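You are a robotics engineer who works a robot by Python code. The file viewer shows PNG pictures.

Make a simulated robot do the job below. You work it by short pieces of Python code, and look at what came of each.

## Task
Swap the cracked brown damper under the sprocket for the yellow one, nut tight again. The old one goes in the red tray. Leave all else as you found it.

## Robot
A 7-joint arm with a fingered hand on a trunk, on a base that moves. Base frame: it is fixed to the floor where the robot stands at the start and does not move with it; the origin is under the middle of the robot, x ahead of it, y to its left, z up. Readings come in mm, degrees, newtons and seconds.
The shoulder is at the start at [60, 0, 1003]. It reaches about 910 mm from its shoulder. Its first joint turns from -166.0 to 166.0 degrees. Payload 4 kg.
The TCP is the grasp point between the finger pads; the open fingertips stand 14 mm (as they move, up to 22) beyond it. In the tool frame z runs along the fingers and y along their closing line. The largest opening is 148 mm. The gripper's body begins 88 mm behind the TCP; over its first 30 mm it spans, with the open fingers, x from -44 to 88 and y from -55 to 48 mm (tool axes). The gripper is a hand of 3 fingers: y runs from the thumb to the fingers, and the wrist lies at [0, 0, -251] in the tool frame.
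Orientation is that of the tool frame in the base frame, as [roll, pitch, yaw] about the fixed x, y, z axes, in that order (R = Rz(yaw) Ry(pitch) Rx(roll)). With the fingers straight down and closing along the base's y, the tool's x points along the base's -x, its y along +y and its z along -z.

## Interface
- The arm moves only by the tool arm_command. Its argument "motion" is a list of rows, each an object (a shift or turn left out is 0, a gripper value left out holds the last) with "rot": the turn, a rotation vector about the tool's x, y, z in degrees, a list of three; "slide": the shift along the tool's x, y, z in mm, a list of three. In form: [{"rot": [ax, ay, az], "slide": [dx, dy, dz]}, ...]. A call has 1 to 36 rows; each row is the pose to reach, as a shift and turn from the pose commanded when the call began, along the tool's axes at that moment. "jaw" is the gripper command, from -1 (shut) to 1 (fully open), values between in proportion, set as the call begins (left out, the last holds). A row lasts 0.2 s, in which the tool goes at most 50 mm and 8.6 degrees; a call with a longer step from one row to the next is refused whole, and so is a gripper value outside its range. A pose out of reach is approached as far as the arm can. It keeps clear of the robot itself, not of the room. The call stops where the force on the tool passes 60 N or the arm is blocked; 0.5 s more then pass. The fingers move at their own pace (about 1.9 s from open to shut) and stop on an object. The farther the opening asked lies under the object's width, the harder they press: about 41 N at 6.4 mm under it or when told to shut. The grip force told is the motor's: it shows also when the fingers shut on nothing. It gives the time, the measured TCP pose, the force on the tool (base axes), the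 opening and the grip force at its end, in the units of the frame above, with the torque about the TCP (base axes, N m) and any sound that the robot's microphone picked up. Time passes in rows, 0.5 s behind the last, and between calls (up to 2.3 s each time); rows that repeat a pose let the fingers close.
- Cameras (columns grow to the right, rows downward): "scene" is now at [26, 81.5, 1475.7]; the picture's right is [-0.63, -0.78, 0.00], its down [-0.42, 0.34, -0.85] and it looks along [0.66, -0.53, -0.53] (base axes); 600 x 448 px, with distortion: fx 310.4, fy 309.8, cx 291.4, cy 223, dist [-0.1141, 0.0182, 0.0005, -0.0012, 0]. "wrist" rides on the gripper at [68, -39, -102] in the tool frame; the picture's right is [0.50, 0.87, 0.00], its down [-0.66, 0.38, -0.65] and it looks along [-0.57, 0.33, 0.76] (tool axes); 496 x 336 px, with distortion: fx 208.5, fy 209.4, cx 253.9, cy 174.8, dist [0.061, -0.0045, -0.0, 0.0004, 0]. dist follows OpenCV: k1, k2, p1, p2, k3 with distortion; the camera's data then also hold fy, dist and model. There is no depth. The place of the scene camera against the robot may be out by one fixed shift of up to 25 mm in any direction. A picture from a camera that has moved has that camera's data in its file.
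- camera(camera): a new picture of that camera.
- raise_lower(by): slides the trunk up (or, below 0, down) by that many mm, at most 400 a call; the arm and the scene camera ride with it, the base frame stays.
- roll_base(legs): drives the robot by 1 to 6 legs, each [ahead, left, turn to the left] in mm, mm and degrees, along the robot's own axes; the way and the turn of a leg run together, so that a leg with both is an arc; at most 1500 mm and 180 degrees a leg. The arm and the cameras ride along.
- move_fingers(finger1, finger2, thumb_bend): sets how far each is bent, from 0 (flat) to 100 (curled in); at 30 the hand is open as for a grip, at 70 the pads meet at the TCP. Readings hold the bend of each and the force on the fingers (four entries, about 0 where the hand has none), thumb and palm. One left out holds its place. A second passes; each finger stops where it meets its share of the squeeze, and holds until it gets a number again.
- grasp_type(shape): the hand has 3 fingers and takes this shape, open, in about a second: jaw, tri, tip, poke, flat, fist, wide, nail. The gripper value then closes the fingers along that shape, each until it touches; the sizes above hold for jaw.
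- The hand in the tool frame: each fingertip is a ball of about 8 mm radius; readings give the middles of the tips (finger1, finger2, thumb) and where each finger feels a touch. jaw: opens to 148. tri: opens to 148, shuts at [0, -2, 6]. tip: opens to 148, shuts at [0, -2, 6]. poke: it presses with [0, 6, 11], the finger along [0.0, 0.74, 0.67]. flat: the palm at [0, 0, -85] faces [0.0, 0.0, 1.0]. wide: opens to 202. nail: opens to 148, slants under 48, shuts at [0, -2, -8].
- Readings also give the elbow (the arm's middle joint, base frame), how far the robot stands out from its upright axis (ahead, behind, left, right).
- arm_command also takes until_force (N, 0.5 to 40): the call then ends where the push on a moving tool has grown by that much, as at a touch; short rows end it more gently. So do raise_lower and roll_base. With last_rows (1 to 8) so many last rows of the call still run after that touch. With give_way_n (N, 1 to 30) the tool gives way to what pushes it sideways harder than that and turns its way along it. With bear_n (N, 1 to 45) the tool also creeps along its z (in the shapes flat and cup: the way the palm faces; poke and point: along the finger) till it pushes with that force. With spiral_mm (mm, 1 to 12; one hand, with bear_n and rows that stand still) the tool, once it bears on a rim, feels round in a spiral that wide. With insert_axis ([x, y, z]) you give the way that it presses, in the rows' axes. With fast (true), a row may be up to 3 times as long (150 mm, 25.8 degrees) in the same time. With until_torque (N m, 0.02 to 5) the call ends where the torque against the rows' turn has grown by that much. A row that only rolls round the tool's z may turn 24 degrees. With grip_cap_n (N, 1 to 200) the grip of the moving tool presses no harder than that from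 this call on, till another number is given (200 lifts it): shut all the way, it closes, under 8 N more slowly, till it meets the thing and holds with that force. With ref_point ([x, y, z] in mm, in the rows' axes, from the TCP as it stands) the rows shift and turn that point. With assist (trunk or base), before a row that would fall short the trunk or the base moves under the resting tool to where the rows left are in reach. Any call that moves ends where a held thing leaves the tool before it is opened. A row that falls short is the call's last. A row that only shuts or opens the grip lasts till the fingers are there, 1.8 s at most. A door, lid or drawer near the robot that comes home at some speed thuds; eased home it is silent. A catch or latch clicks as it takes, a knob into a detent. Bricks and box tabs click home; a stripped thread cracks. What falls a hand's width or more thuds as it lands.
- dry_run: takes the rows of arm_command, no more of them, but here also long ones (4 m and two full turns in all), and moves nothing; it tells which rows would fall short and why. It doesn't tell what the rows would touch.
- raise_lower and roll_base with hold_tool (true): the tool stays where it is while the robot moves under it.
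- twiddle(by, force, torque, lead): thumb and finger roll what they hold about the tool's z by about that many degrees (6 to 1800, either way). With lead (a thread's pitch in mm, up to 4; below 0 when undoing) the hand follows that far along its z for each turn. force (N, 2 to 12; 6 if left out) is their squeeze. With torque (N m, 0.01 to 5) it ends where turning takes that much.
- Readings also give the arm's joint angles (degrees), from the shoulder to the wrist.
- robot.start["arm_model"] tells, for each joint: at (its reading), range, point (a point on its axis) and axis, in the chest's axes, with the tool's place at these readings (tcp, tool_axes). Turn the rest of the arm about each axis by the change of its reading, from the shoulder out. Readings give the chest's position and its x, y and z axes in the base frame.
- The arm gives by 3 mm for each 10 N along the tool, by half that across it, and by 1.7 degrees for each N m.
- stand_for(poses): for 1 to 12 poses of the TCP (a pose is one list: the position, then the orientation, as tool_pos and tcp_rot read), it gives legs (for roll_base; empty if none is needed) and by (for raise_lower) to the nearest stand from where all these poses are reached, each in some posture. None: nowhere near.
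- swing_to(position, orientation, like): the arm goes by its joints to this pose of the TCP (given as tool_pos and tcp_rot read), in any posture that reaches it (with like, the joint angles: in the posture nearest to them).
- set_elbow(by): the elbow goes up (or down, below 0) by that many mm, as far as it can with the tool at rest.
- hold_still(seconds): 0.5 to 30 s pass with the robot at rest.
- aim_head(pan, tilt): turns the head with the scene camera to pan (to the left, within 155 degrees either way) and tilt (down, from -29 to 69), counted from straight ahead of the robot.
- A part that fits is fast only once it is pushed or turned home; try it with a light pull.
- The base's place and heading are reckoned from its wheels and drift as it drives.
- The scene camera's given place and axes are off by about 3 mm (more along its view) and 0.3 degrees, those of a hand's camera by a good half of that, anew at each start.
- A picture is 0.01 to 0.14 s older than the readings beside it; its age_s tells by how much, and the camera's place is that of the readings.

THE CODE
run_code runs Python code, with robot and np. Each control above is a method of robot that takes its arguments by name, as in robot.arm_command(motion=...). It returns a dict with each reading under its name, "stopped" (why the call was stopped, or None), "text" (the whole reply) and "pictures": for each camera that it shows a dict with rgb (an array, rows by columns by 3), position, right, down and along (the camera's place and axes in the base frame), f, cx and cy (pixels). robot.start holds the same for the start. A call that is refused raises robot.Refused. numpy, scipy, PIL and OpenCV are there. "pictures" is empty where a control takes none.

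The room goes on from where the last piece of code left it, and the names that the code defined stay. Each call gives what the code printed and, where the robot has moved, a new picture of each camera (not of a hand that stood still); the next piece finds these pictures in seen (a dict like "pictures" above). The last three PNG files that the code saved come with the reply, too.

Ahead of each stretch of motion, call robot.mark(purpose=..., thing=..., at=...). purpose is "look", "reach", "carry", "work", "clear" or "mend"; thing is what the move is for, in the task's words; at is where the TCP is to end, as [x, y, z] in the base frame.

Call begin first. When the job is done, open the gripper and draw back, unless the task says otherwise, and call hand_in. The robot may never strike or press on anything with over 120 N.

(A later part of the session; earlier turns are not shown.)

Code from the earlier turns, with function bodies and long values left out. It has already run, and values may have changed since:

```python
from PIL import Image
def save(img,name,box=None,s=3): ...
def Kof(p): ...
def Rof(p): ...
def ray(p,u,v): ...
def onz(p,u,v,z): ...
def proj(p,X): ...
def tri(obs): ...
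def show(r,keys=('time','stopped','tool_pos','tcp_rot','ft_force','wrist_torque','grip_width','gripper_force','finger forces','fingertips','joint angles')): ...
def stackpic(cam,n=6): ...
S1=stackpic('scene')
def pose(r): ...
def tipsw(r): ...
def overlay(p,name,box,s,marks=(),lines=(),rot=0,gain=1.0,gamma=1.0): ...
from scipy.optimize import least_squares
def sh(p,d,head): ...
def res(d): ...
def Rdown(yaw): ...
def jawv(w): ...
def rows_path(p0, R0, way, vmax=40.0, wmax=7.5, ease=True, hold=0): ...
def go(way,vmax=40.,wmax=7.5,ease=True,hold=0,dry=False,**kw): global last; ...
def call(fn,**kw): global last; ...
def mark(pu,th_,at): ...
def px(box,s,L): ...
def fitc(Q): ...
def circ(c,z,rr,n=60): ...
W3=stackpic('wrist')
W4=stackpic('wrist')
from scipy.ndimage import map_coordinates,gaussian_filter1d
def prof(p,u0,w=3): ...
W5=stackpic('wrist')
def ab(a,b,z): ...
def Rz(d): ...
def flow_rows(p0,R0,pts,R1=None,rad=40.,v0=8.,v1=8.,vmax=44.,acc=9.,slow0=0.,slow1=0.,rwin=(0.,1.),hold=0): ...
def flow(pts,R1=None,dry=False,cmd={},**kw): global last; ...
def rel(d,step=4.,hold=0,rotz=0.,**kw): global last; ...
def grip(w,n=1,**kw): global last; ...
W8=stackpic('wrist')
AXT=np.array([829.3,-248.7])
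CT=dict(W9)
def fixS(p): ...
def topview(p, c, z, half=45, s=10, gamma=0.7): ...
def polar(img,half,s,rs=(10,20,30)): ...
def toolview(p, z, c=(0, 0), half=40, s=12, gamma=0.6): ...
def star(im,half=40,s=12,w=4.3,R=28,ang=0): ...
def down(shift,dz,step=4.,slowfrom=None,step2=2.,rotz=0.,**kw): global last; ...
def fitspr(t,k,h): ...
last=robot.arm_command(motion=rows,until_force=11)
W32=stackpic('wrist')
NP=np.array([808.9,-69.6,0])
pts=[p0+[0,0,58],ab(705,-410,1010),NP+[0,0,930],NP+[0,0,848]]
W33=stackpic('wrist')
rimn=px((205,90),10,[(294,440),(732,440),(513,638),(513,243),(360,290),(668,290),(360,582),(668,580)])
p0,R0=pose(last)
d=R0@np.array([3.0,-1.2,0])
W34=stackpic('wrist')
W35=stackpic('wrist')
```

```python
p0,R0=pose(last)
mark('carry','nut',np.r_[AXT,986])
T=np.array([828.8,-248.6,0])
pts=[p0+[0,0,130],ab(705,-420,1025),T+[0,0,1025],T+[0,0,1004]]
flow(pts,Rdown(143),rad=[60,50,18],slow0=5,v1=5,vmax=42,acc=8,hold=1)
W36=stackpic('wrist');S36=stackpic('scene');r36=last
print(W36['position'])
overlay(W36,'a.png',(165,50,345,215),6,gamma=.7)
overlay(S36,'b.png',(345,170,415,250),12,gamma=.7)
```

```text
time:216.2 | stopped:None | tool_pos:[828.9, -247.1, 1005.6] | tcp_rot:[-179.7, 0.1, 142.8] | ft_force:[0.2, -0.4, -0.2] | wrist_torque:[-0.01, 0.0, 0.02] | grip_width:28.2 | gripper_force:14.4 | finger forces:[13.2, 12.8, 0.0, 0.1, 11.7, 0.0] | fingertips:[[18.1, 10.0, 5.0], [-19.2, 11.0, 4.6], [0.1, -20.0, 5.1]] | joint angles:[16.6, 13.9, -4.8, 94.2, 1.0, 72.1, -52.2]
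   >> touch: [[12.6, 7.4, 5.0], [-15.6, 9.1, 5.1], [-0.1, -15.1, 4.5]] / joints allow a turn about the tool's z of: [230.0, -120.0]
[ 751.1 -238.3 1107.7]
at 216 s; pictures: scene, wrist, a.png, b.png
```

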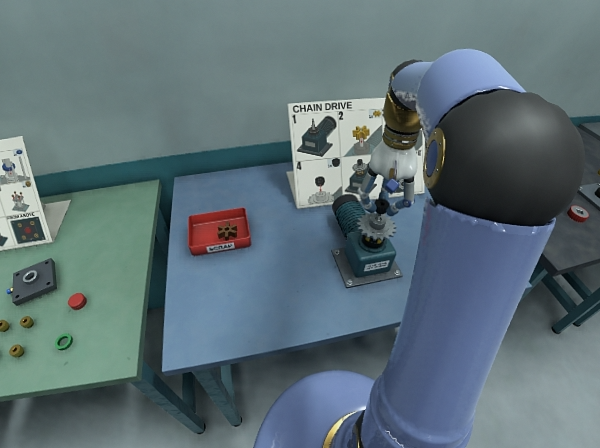

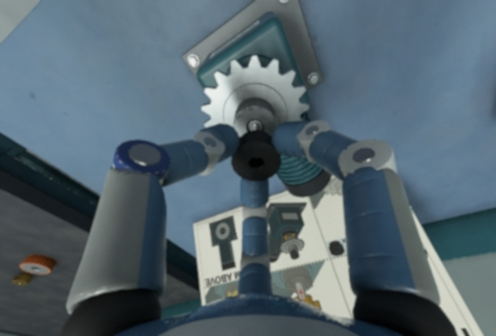

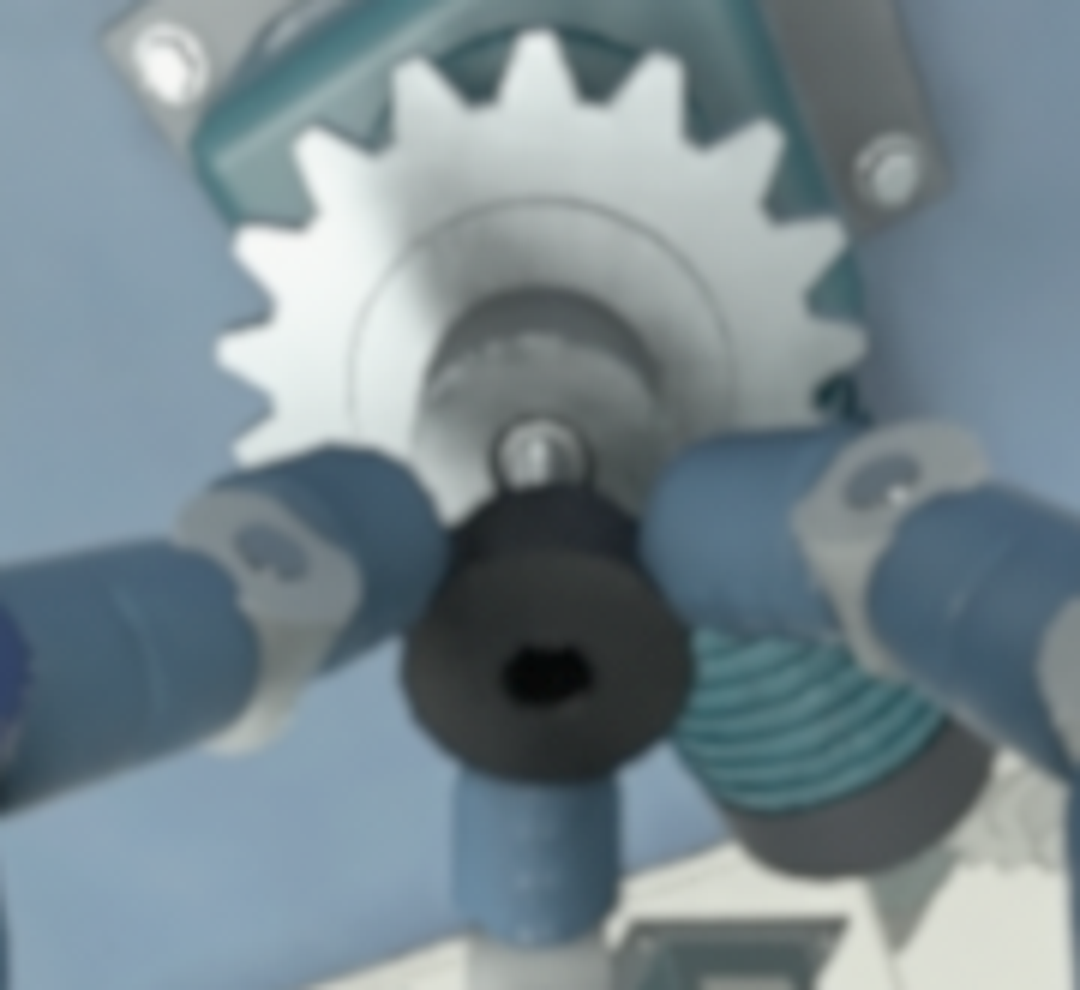

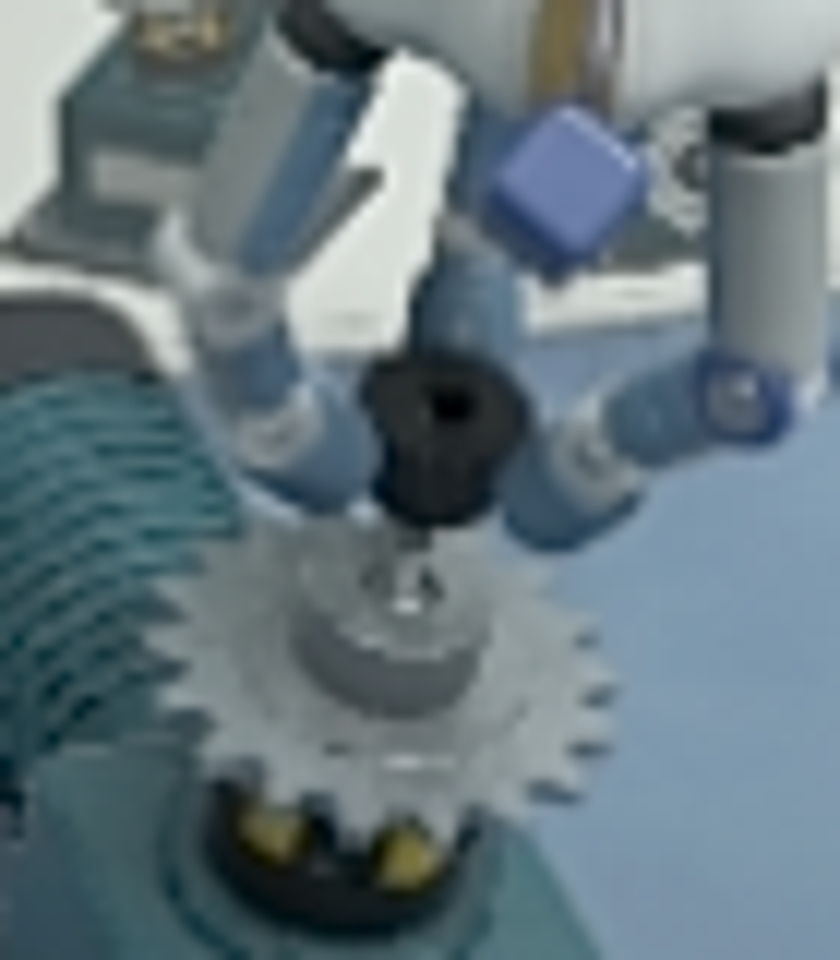

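```python
tt=px((165,50),6,[(540,30),(670,57),(777,128),(847,230),(866,343),(407,62),(302,133),(238,235),(217,352),(237,458)])
for z in (58,60,62):
    Q=np.array([onz(CT,*q,z) for q in tt]);print(z,fitc(Q))
for z in (44,46,48):print(z,onz(CT,*px((165,50),6,[(541,459)])[0],z))
rimn=px((165,50),6,[(403,668),(694,668),(548,786),(548,548),(445,585),(652,585),(445,753),(652,753)])
for z in (-2,0,2): print('nut',z,fitc(np.array([onz(CT,*q,z) for q in rimn])))
```

```text
58 (array([1.99, 0.35]), 43.7, 0.12)
60 (array([1.18, 0.83]), 44.24, 0.12)
62 (array([0.36, 1.31]), 44.78, 0.12)
44 [ 0.94  0.82 44.  ]
46 [ 0.04  1.35 46.  ]
48 [-0.87  1.88 48.  ]
nut -2 (array([1.18, 1.41]), 14.93, 0.14)
nut 0 (array([-0.14,  2.19]), 15.23, 0.14)
nut 2 (array([-1.45,  2.98]), 15.52, 0.14)
at 216 s; pictures: none, as the robot has not moved
```

```python
mark('work','nut',np.r_[AXT,986])
down((-1.1,-0.5),24,step=2,until_force=4)
W37=stackpic('wrist');S37=stackpic('scene');r37=last
print(W37['position'])
overlay(W37,'a.png',(165,70,345,235),6,gamma=.7)
overlay(S37,'b.png',(345,180,415,260),12,gamma=.7)
```

```text
time:219.2 | stopped:stopped in row 12: the force on the tool changed by as much as was asked; the commanded pose now lies on the row's line, as far along as the tool got | tool_pos:[827.3, -247.7, 986.4] | tcp_rot:[-179.8, 0.1, 143.0] | ft_force:[0.6, -0.7, 2.6] | wrist_torque:[0.0, 0.0, 0.0] | grip_width:28.1 | gripper_force:14.3 | finger forces:[13.3, 14.1, 0.1, 0.0, 12.0, 0.1] | fingertips:[[18.1, 10.0, 5.0], [-19.2, 11.0, 4.6], [0.1, -20.0, 5.1]] | joint angles:[16.6, 14.4, -4.8, 96.9, 1.0, 68.9, -52.2]
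   >> touch: [[13.2, 9.0, 4.8], [-15.1, 9.4, 5.2], [-1.0, -15.6, 5.0]] / joints allow a turn about the tool's z of: [280.0, -120.0] / stopped in row 12: the force on the tool changed by as much as was asked; the commanded pose now lies on the row's line, as far along as the tool got
[ 749.1 -237.6 1089.4]
at 219 s; pictures: scene, wrist, a.png, b.png
```

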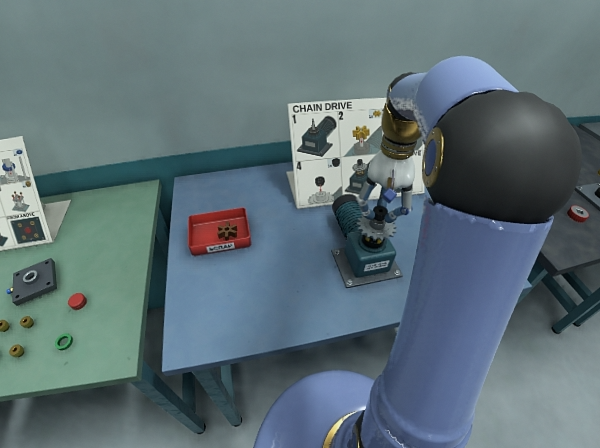

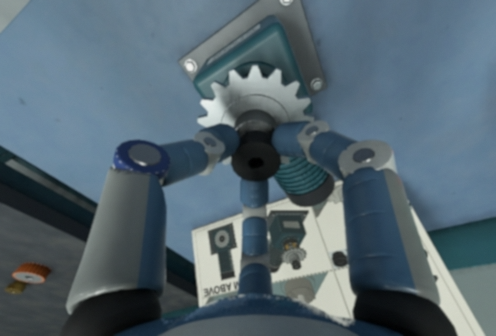

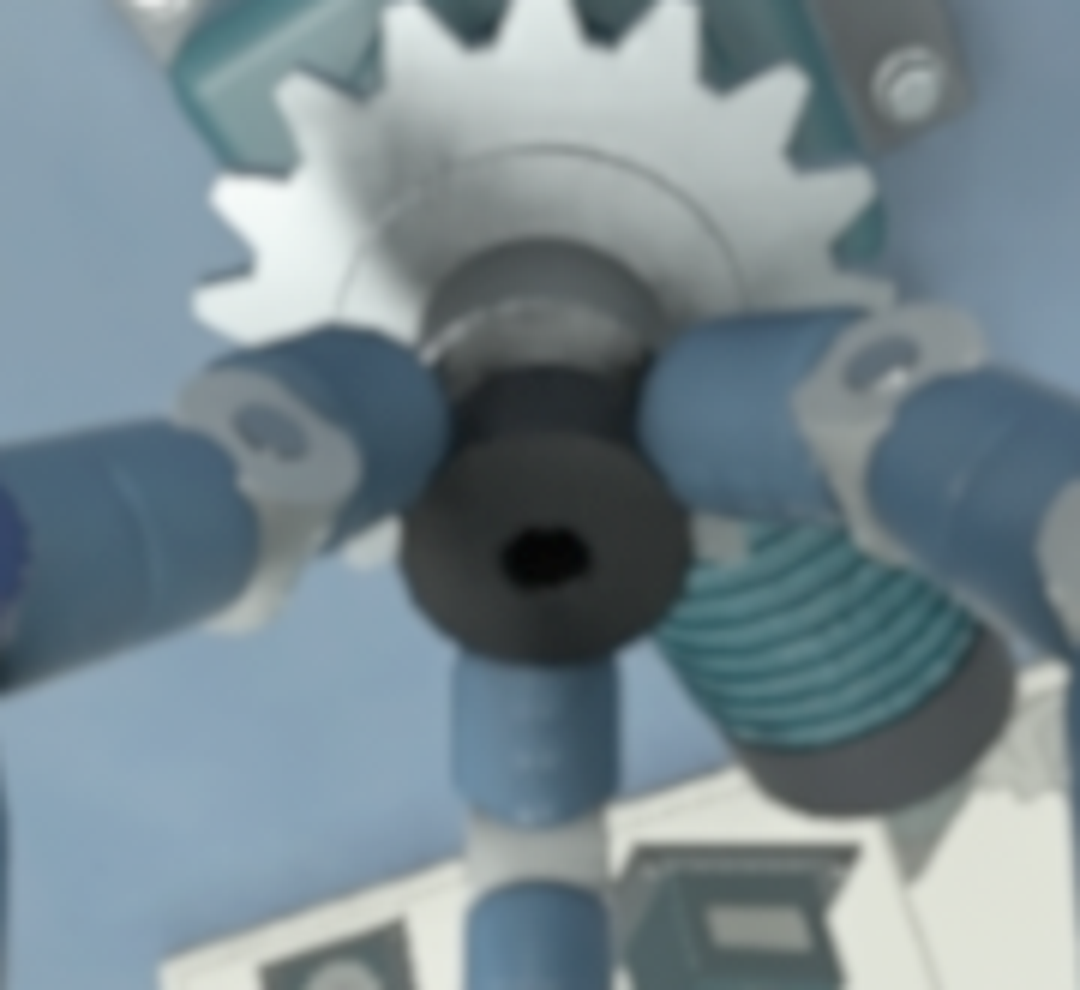

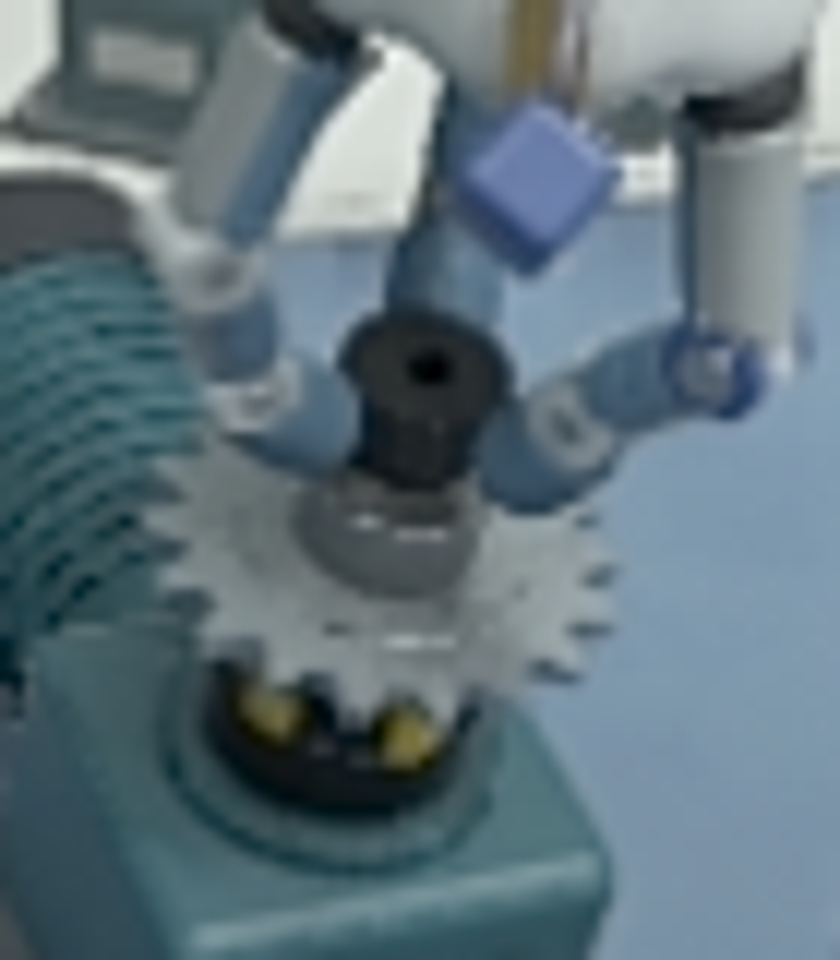

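```python
mark('work','nut',np.r_[AXT,981.5])
call('twiddle',by=1800,force=10,lead=1.15,torque=0.3)
W38=stackpic('wrist');S38=stackpic('scene');r38=last
print(W38['position'])
print([(float(a),float(b)) for a,b in prof(W38,255.5)])
overlay(W38,'a.png',(165,70,345,235),6,gamma=.7)
overlay(S38,'b.png',(345,180,415,260),12,gamma=.7)
```

```text
time:281.1 | stopped:None | tool_pos:[828.2, -248.5, 981.7] | tcp_rot:[-180.0, 1.0, -61.3] | ft_force:[-0.2, -0.1, -0.3] | wrist_torque:[0.03, -0.02, -0.02] | grip_width:39.3 | gripper_force:0.1 | finger forces:[0.0, 0.0, 0.0, 0.0, 0.1, 0.0] | fingertips:[[23.9, 12.5, 5.8], [-23.2, 13.6, 6.7], [0.0, -28.2, 5.4]] | joint angles:[-4.6, 17.0, -31.6, 97.0, 10.3, 69.2, 143.8]
   >> mean force: [-0.17, -0.1, -0.39] / fingers rolled: 1104.0 / strokes: 7
[ 895.7 -290.1 1084.2]
[(92.4, -17.7), (94.6, 7.7), (97.5, 3.4), (100.6, -3.9), (105.6, -5.3), (108.7, -23.1), (119.6, 12.5), (125.5, -12.5), (128.4, -11.1), (156.5, -10.1), (167.6, 10.1), (182.0, 3.2), (184.9, 4.4), (189.1, 2.8)]
at 281 s; pictures: scene, wrist, a.png, b.png
```

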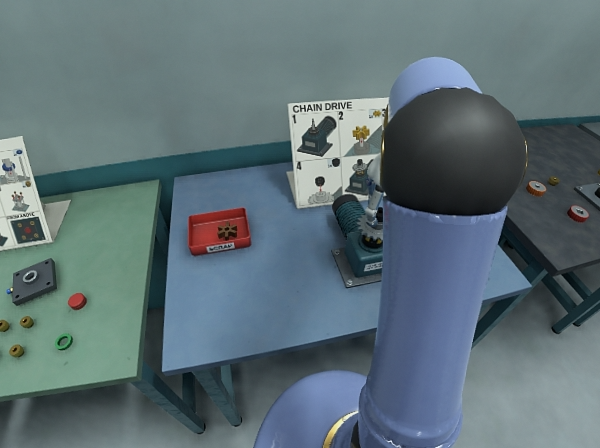

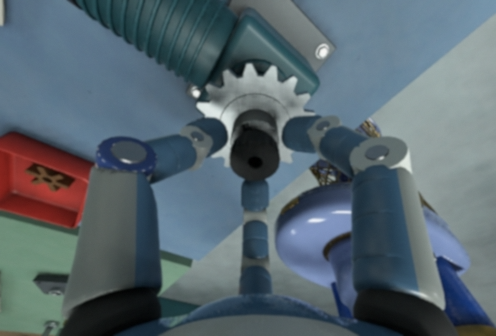

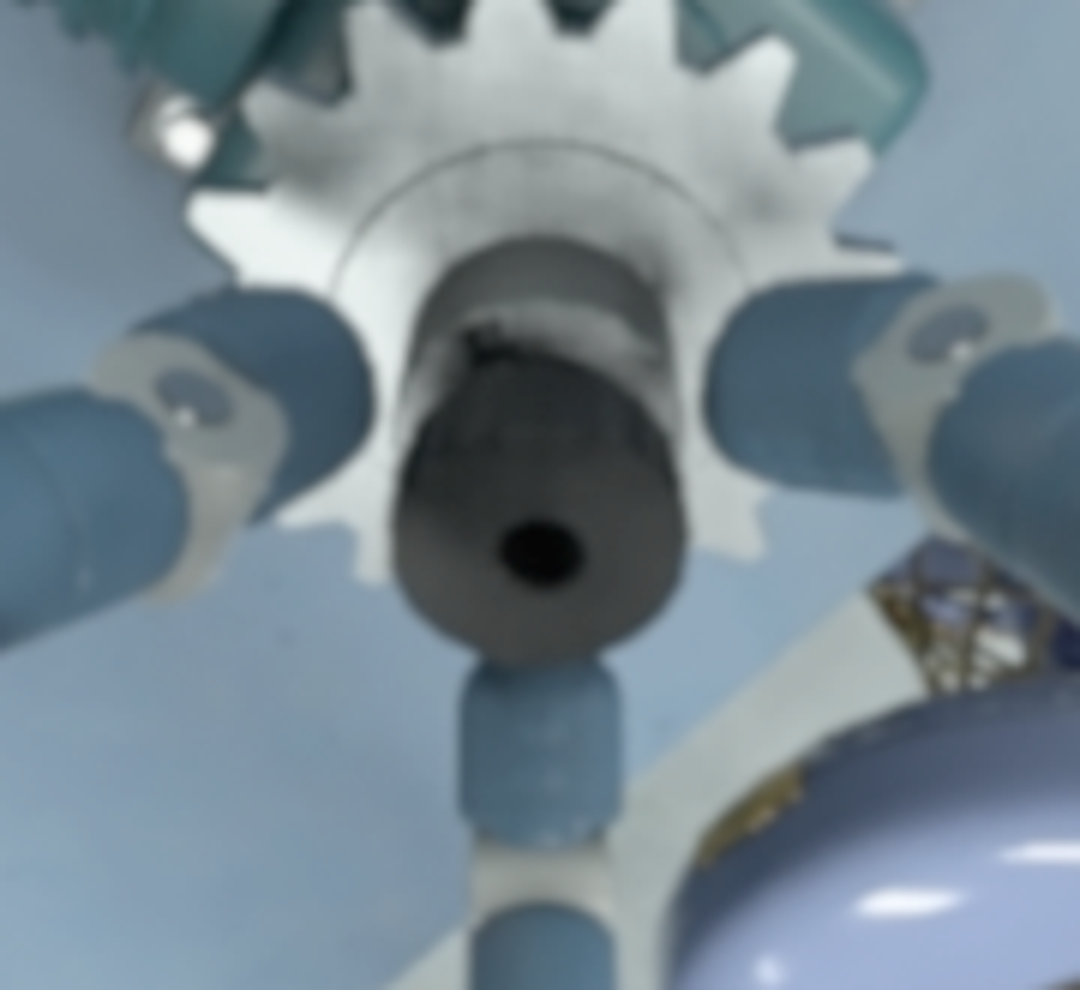

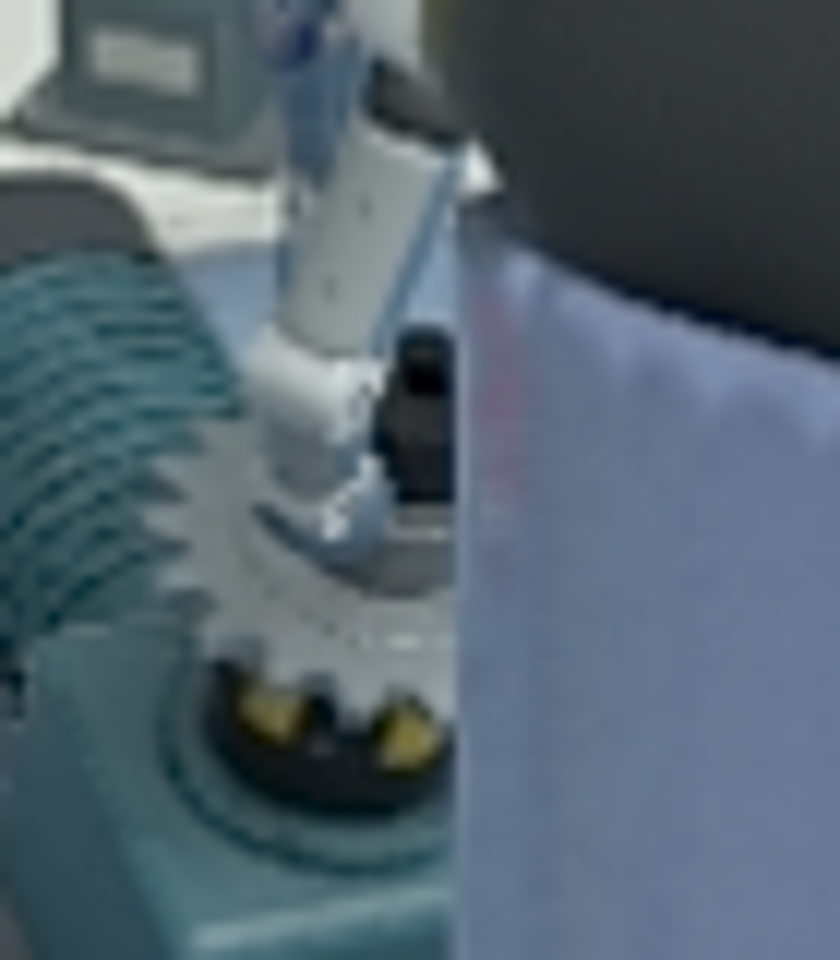

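```python
call('twiddle',by=1080,force=10,lead=1.15,torque=0.3)
W39=stackpic('wrist');S39=stackpic('scene');r39=last
print(W39['position'])
print([(float(a),float(b)) for a,b in prof(W39,255.5)])
overlay(W39,'a.png',(165,70,345,235),6,gamma=.7)
overlay(S39,'b.png',(345,180,415,260),12,gamma=.7)
```

```text
time:344.4 | stopped:the twist at the wrist rose to the torque asked for | tool_pos:[828.3, -249.1, 975.9] | tcp_rot:[-179.1, -0.3, 42.9] | ft_force:[1.1, -0.1, -0.9] | wrist_torque:[0.01, 0.02, 0.02] | grip_width:39.8 | gripper_force:0.0 | finger forces:[0.0, 0.0, 0.0, 0.0, 0.1, 0.0] | fingertips:[[24.0, 13.4, 5.8], [-23.2, 13.6, 6.7], [0.0, -28.2, 5.4]] | joint angles:[8.2, 15.6, -15.8, 97.8, 5.4, 67.7, 43.8]
   >> mean force: [0.18, -0.23, 0.24] / fingers rolled: 467.0 / strokes: 7 / stopped: the twist at the wrist rose to the torque asked for
[ 850.9 -173.7 1080.7]
[(88.2, -4.0), (96.3, -8.3), (98.7, 4.0), (101.3, -3.1), (109.6, -4.7), (112.8, -10.7), (123.6, 6.7), (126.2, -8.5), (131.1, -10.7), (133.4, 3.2), (144.2, 3.1), (160.2, -9.7), (171.7, 8.9), (185.3, 6.4)]
at 344 s; pictures: scene, wrist, a.png, b.png
```

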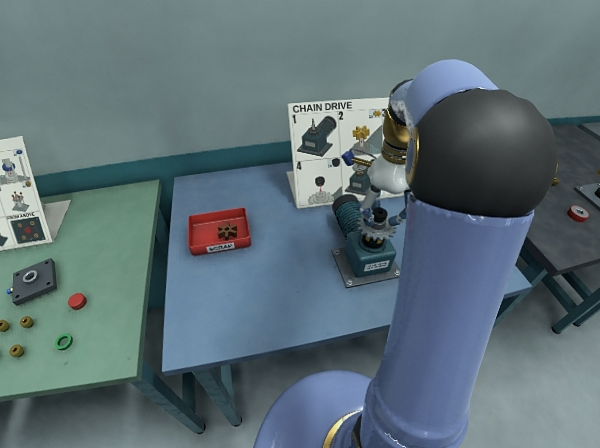

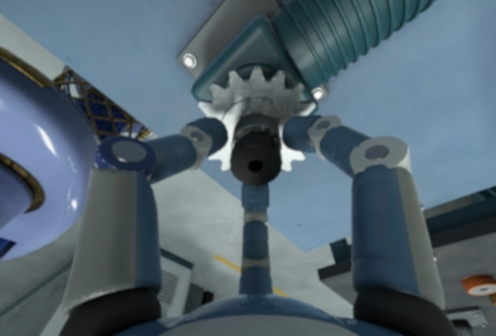

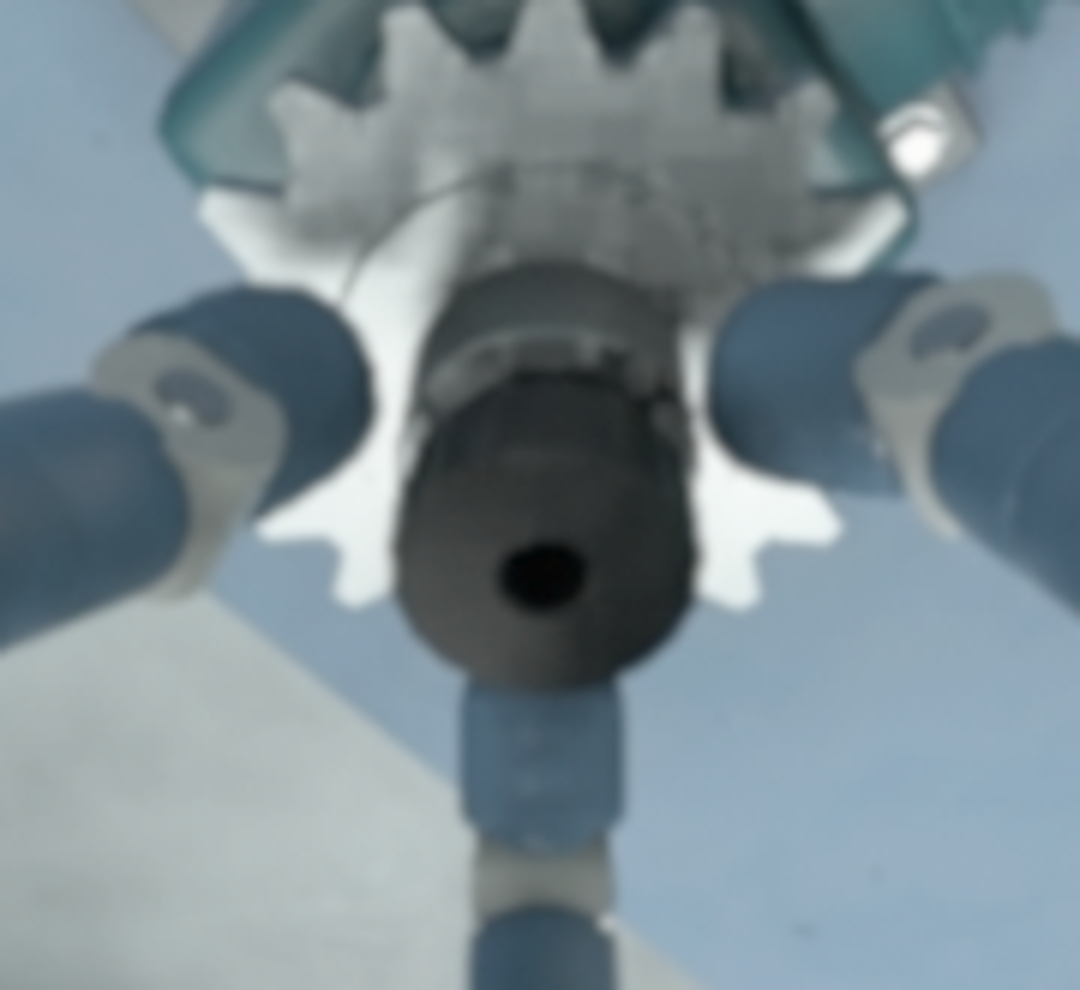

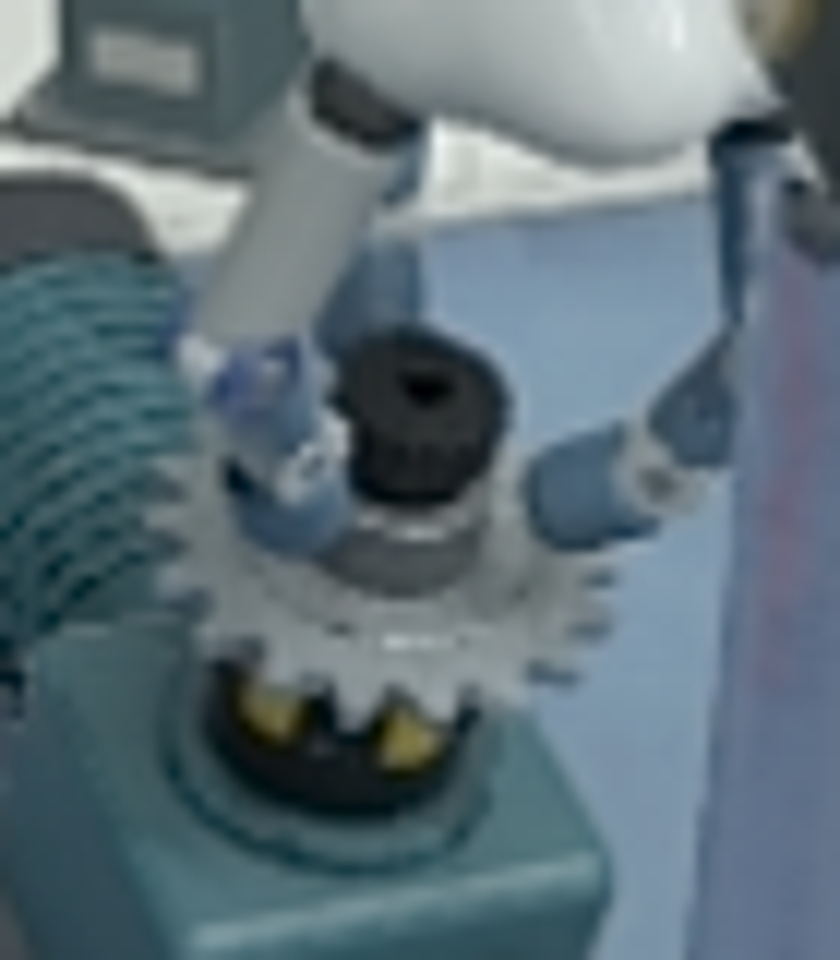

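```python
def edgepts(p,c,z,rr,angs,sign,span=2.0):
    g=p['rgb'].astype(float).mean(2);out=[]
    for a in np.radians(angs):
        rs=np.arange(rr-span,rr+span,.05);X=np.c_[c[0]+rs*np.cos(a),c[1]+rs*np.sin(a),np.full(len(rs),z)]
        uv=proj(CT,X);v=gaussian_filter1d(map_coordinates(g,[uv[:,1],uv[:,0]],order=3),4)
        i=np.argmin(v-np.linspace(v[0],v[-1],len(v))) if sign==0 else np.argmax(sign*np.gradient(v))
        out.append(uv[i])
    return np.array(out)
def relheight(p,ztop,name):
    # nut top outline (far half) and the groove ring on the sprocket (near half)
    c=np.array([.5,1.]);ztop0=ztop
    for it in range(3):
        E=edgepts(p,c,ztop,15.2,np.r_[np.arange(62,112,6),np.arange(190,240,6)],1,2.5)
        c,rn,e=fitc(np.array([onz(CT,*q,ztop) for q in E]))
    cg=c.copy();zg=ztop+37.5
    for it in range(3):
        G=edgepts(p,cg,zg,26.5,np.arange(-95,36,5),0,3)
        cg,rg,eg=fitc(np.array([onz(CT,*q,zg) for q in G]))
    def rs(x):
        A=np.array([onz(CT,*q,x[2]) for q in E]);B=np.array([onz(CT,*q,x[3]) for q in G])
        return np.r_[np.linalg.norm(A[:,:2]-x[:2],axis=1)-RN,np.linalg.norm(B[:,:2]-x[:2],axis=1)-RG]
    f=least_squares(rs,[c[0],c[1],ztop,zg],loss='soft_l1',f_scale=.2)
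    print(name,'nut',c,rn,e,'ring',cg,rg,eg,'fit',f.x,'h',round(f.x[3]-f.x[2],2),np.std(f.fun).round(2))
RN,RG=15.2,26.5
for p,z,n in((W3,-1.7,'start'),(W4,-2,'1 turn'),(W5,-3,'3.6 turns'),(W38,-1,'1104 in'),(W39,-5,'now')):relheight(p,z,n)
ims=[Image.fromarray((255*(p['rgb']/255.)**.6).astype(np.uint8)).crop((366,200,394,234)).resize((420,510),Image.BICUBIC) for p in (S1,S39,S37)]
im=Image.new('RGB',(1260,510));[im.paste(q,(420*i,0)) for i,q in enumerate(ims)];im.save('a.png')
```

```text
start nut [-0.43  0.51] 15.22 0.19 ring [-0.56  0.35] 26.34 0.35 fit [-1.26  0.97 -0.81 37.87] h 38.68 0.32
1 turn nut [1.11 0.9 ] 15.41 0.17 ring [1.98 0.34] 25.81 0.1 fit [ 0.57  1.21 -1.81 38.03] h 39.83 0.16
3.6 turns nut [1.29 1.05] 15.25 0.08 ring [ 3.14 -0.9 ] 25.41 0.39 fit [ 1.27  0.82 -3.17 38.55] h 41.72 0.42
1104 in nut [0.39 0.7 ] 15.28 0.08 ring [1.41 0.38] 26.61 0.09 fit [ 1.49  0.17 -2.32 36.31] h 38.63 0.12
now nut [0.64 1.31] 15.36 0.07 ring [1.53 0.87] 25.73 0.77 fit [ 0.74  1.32 -5.35 32.68] h 38.03 0.6
at 344 s; pictures: a.png
```

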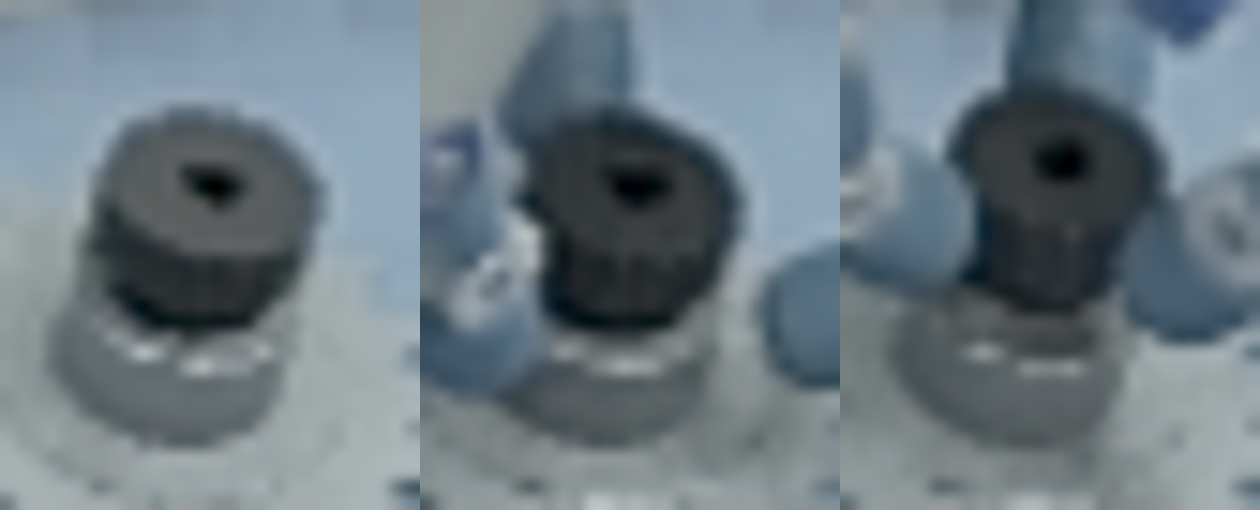

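```python
p0,R0=pose(last)
mark('work','nut',p0+[0,0,4])
go([(p0+[0,0,4],Rdown(last['tcp_rot'][2]))],vmax=4,ease=False)
grip(0,n=3,grip_cap_n=30)
W40=stackpic('wrist');y0=last['tcp_rot'][2]
rows=[dict(slide=[0,0,0],rot=[0,0,2.0*(i+1)]) for i in range(30)]
last=robot.arm_command(motion=rows,until_torque=0.55);show(last)
print('turned',y0-last['tcp_rot'][2])
W41=stackpic('wrist');r41=last
overlay(W40,'a.png',(165,70,345,235),6,gamma=.6)
overlay(W41,'b.png',(165,70,345,235),6,gamma=.6)
```

```text
time:345.0 | stopped:None | tool_pos:[828.7, -247.6, 979.8] | tcp_rot:[-179.8, 0.2, 43.0] | ft_force:[-0.7, 0.2, 0.7] | wrist_torque:[0.02, 0.02, -0.01] | grip_width:40.0 | gripper_force:0.0 | finger forces:[0.0, 0.0, 0.0, 0.1, 0.1, 0.0] | fingertips:[[24.0, 13.4, 5.8], [-23.2, 13.6, 6.7], [0.0, -28.2, 5.4]] | joint angles:[7.6, 15.3, -15.8, 97.3, 4.5, 68.2, 44.7]
   >> joints allow a turn about the tool's z of: [180.0, -230.0]
time:347.1 | stopped:None | tool_pos:[828.7, -246.6, 979.8] | tcp_rot:[-179.8, 0.3, 43.1] | ft_force:[-0.6, -0.1, -1.6] | wrist_torque:[0.0, -0.02, 0.0] | grip_width:29.5 | gripper_force:30.1 | finger forces:[25.8, 25.5, 0.0, 0.0, 27.0, 0.0] | fingertips:[[18.2, 9.5, 5.1], [-17.4, 10.7, 4.9], [0.2, -20.1, 5.2]] | joint angles:[7.6, 15.3, -15.8, 97.5, 4.5, 68.1, 44.7]
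   >> mean force: [-0.43, 0.18, 0.05] / touch: [[13.8, 8.0, 5.8], [-13.9, 8.4, 4.0], [-0.1, -15.1, 4.6]] / joints allow a turn about the tool's z of: [180.0, -230.0]
time:353.9 | stopped:stopped in row 17: the torque grew by the amount asked; the commanded pose is now the measured one | tool_pos:[829.1, -246.6, 979.8] | tcp_rot:[-179.8, -0.1, 12.7] | ft_force:[-1.0, -1.3, 0.2] | wrist_torque:[0.0, 0.01, 0.57] | grip_width:29.4 | gripper_force:30.2 | finger forces:[27.8, 30.3, 0.0, 0.1, 30.3, 0.1] | fingertips:[[18.2, 9.5, 5.1], [-18.5, 10.6, 4.6], [0.2, -20.1, 5.2]] | joint angles:[4.2, 15.4, -20.0, 97.7, 5.8, 67.8, 73.8]
   >> touch: [[13.7, 9.5, 4.8], [-14.4, 7.5, 5.0], [0.6, -15.3, 5.1]] / joints allow a turn about the tool's z of: [100.0, -260.0] / stopped in row 17: the torque grew by the amount asked; the commanded pose is now the measured one
turned 30.400000000000002
at 354 s; pictures: scene, wrist, a.png, b.png
```

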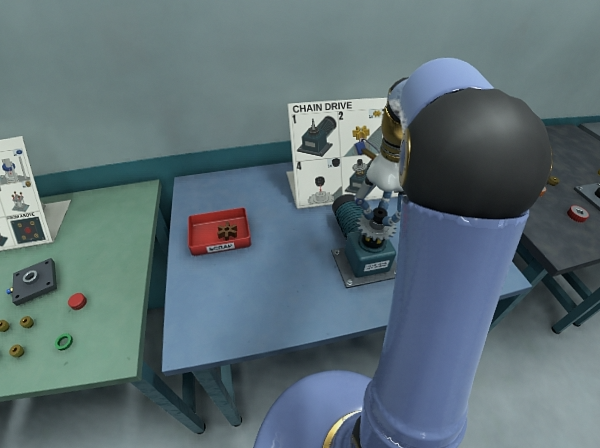

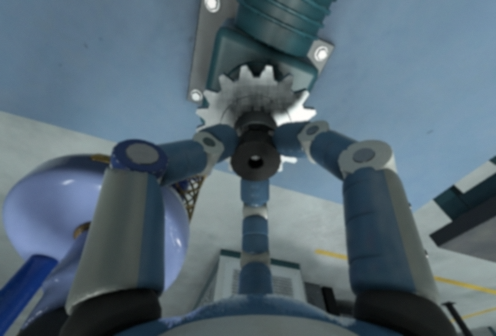

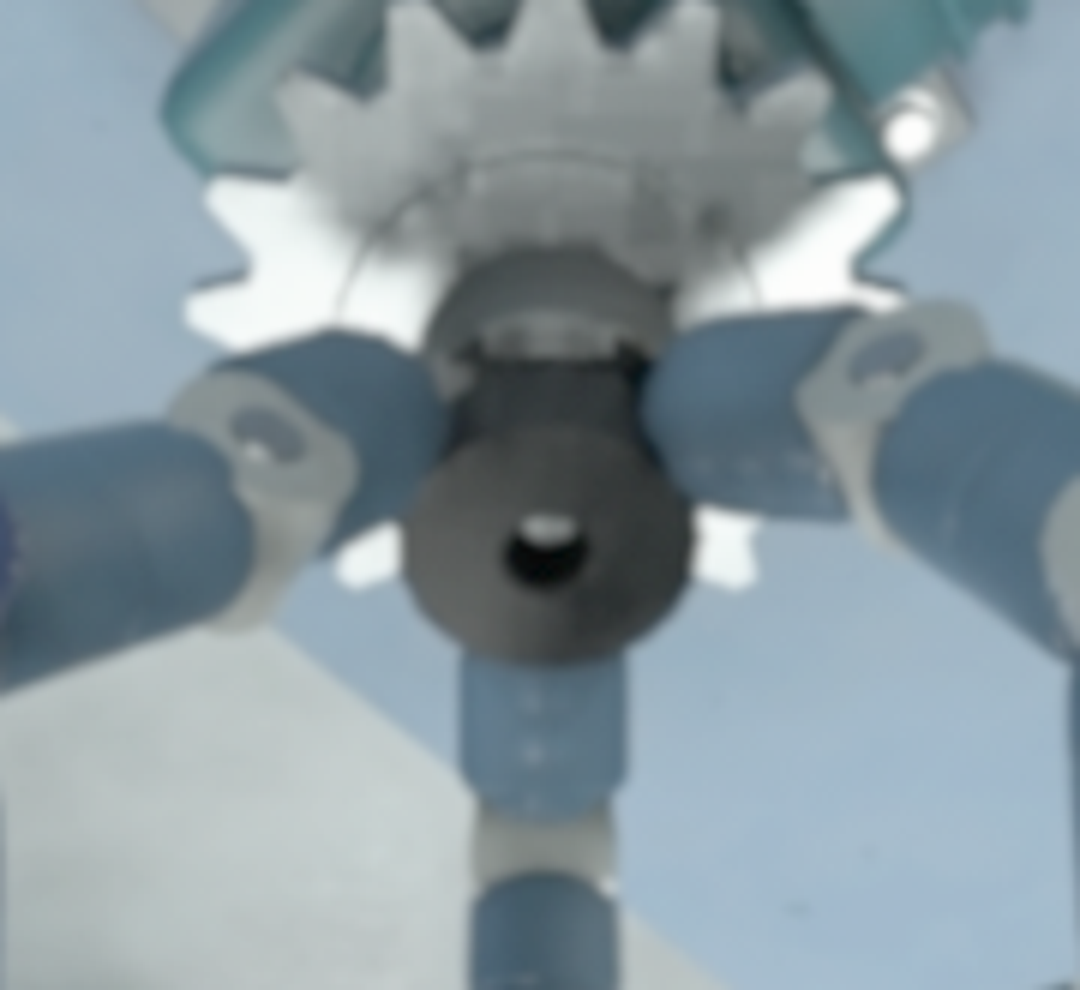

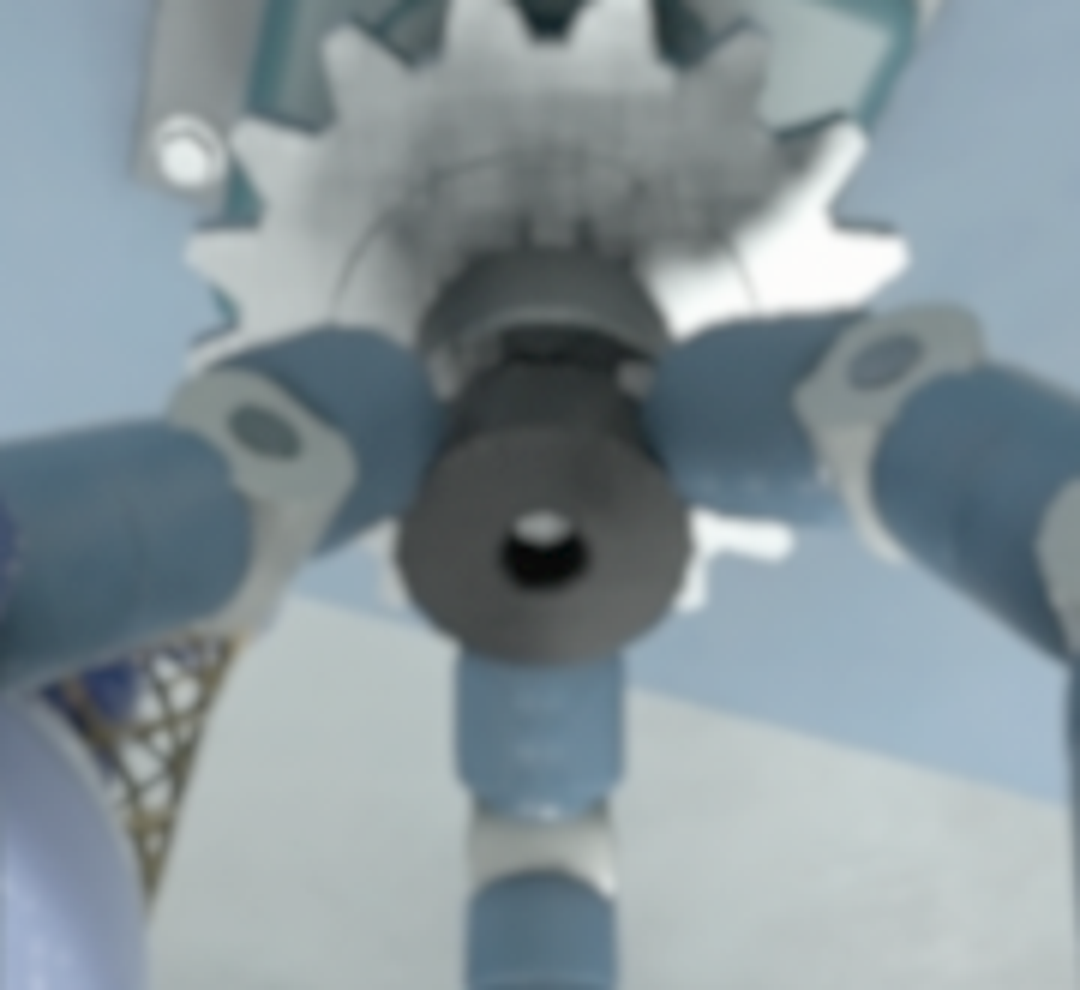

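```python
p0,R0=pose(last)
END=ab(500,-640,1100)
mark('clear','nut',END)
pts=[p0+[0,0,110],END]
print(flow(pts,dry=True,rad=[60],slow0=8,v1=6))
grip(50)
flow(pts,rad=[60],slow0=8,v1=6,hold=1,cmd=dict(jaw=1.0))
S42=stackpic('scene',10);W42=stackpic('wrist')
ims=[Image.fromarray((255*(p['rgb']/255.)**.65).astype(np.uint8)).crop((325,190,415,295)).resize((630,735),Image.BICUBIC) for p in (S1,S42)]
im=Image.new('RGB',(1260,735));[im.paste(q,(630*i,0)) for i,q in enumerate(ims)];im.save('a.png')
overlay(S42,'b.png',(150,85,450,380),3.6,gamma=.85)
```

```text
(11, 'every row is in reach\nfingertips at the last pose, as now bent (base frame): [[718.0, -414.0, 1094.0], [683.0, -421.0, 1094.0], [694.0, -388.0, 1094.0]]')
time:355.5 | stopped:None | tool_pos:[829.1, -246.5, 979.7] | tcp_rot:[-179.9, -0.1, 11.9] | ft_force:[-0.3, 1.0, 0.3] | wrist_torque:[0.03, 0.0, 0.0] | grip_width:51.9 | gripper_force:0.1 | finger forces:[0.0, 0.0, 0.0, 0.0, 0.0, 0.0] | fingertips:[[27.7, 17.1, 7.0], [-29.4, 16.3, 5.8], [0.2, -33.2, 5.3]] | joint angles:[4.1, 15.4, -20.1, 97.7, 5.8, 67.8, 74.7]
   >> mean force: [-0.28, -0.25, 0.16] / joints allow a turn about the tool's z of: [100.0, -260.0]
time:358.1 | stopped:None | tool_pos:[699.8, -409.4, 1099.7] | tcp_rot:[-179.8, -0.2, 11.9] | ft_force:[0.3, -0.2, 0.0] | wrist_torque:[0.05, 0.0, -0.02] | grip_width:147.8 | gripper_force:0.1 | finger forces:[0.0, 0.1, 0.0, 0.0, 0.1, 0.0] | fingertips:[[70.9, 41.4, 5.8], [-70.4, 40.7, 5.3], [0.3, -81.9, 6.2]] | joint angles:[15.6, -4.4, -30.8, 98.7, -2.0, 85.0, 54.3]
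   >> joints allow a turn about the tool's z of: [120.0, -230.0]
at 358 s; pictures: scene, wrist, a.png, b.png
```

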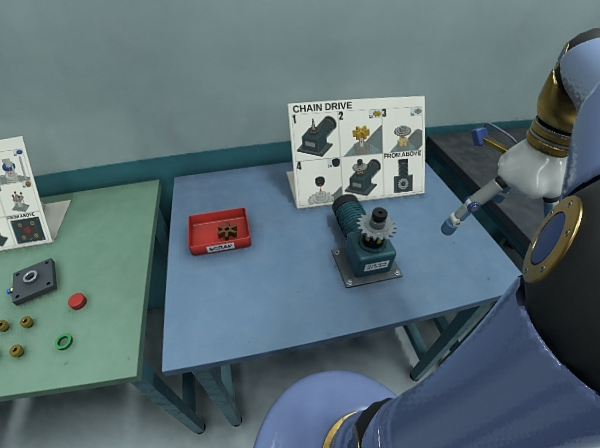

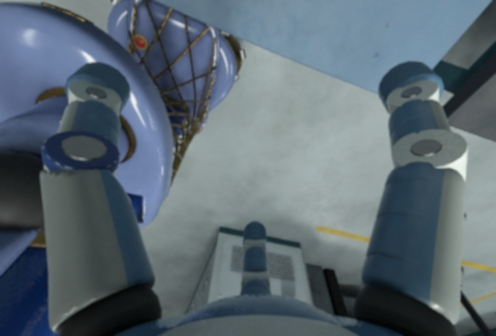

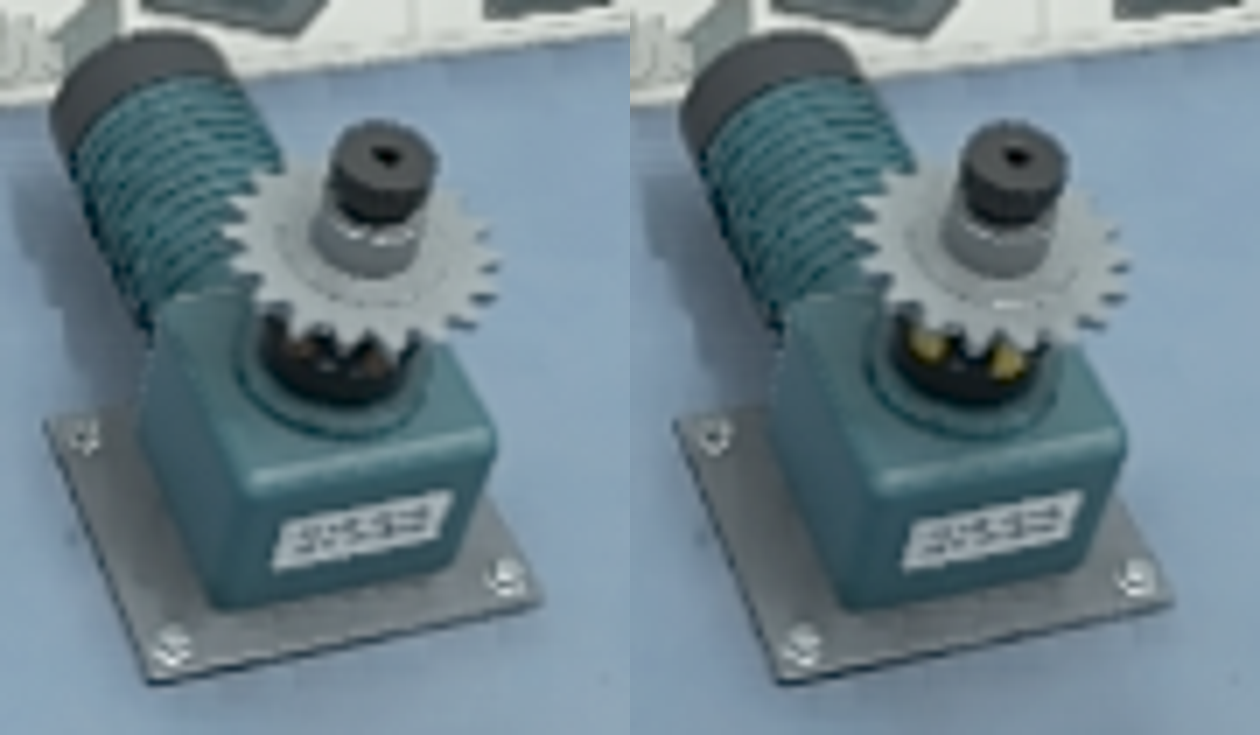

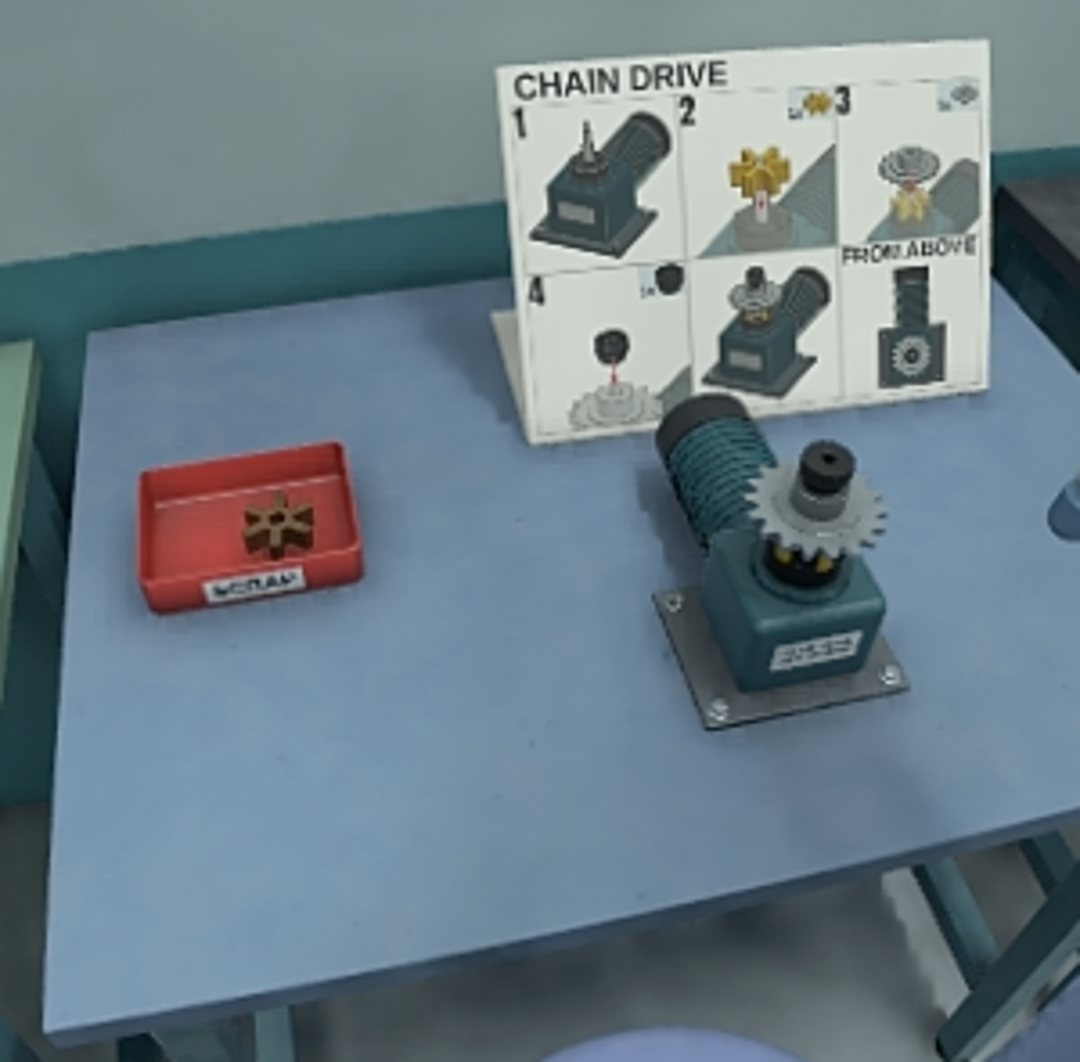

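Request:
hand_in()

```text
Handed in.
```

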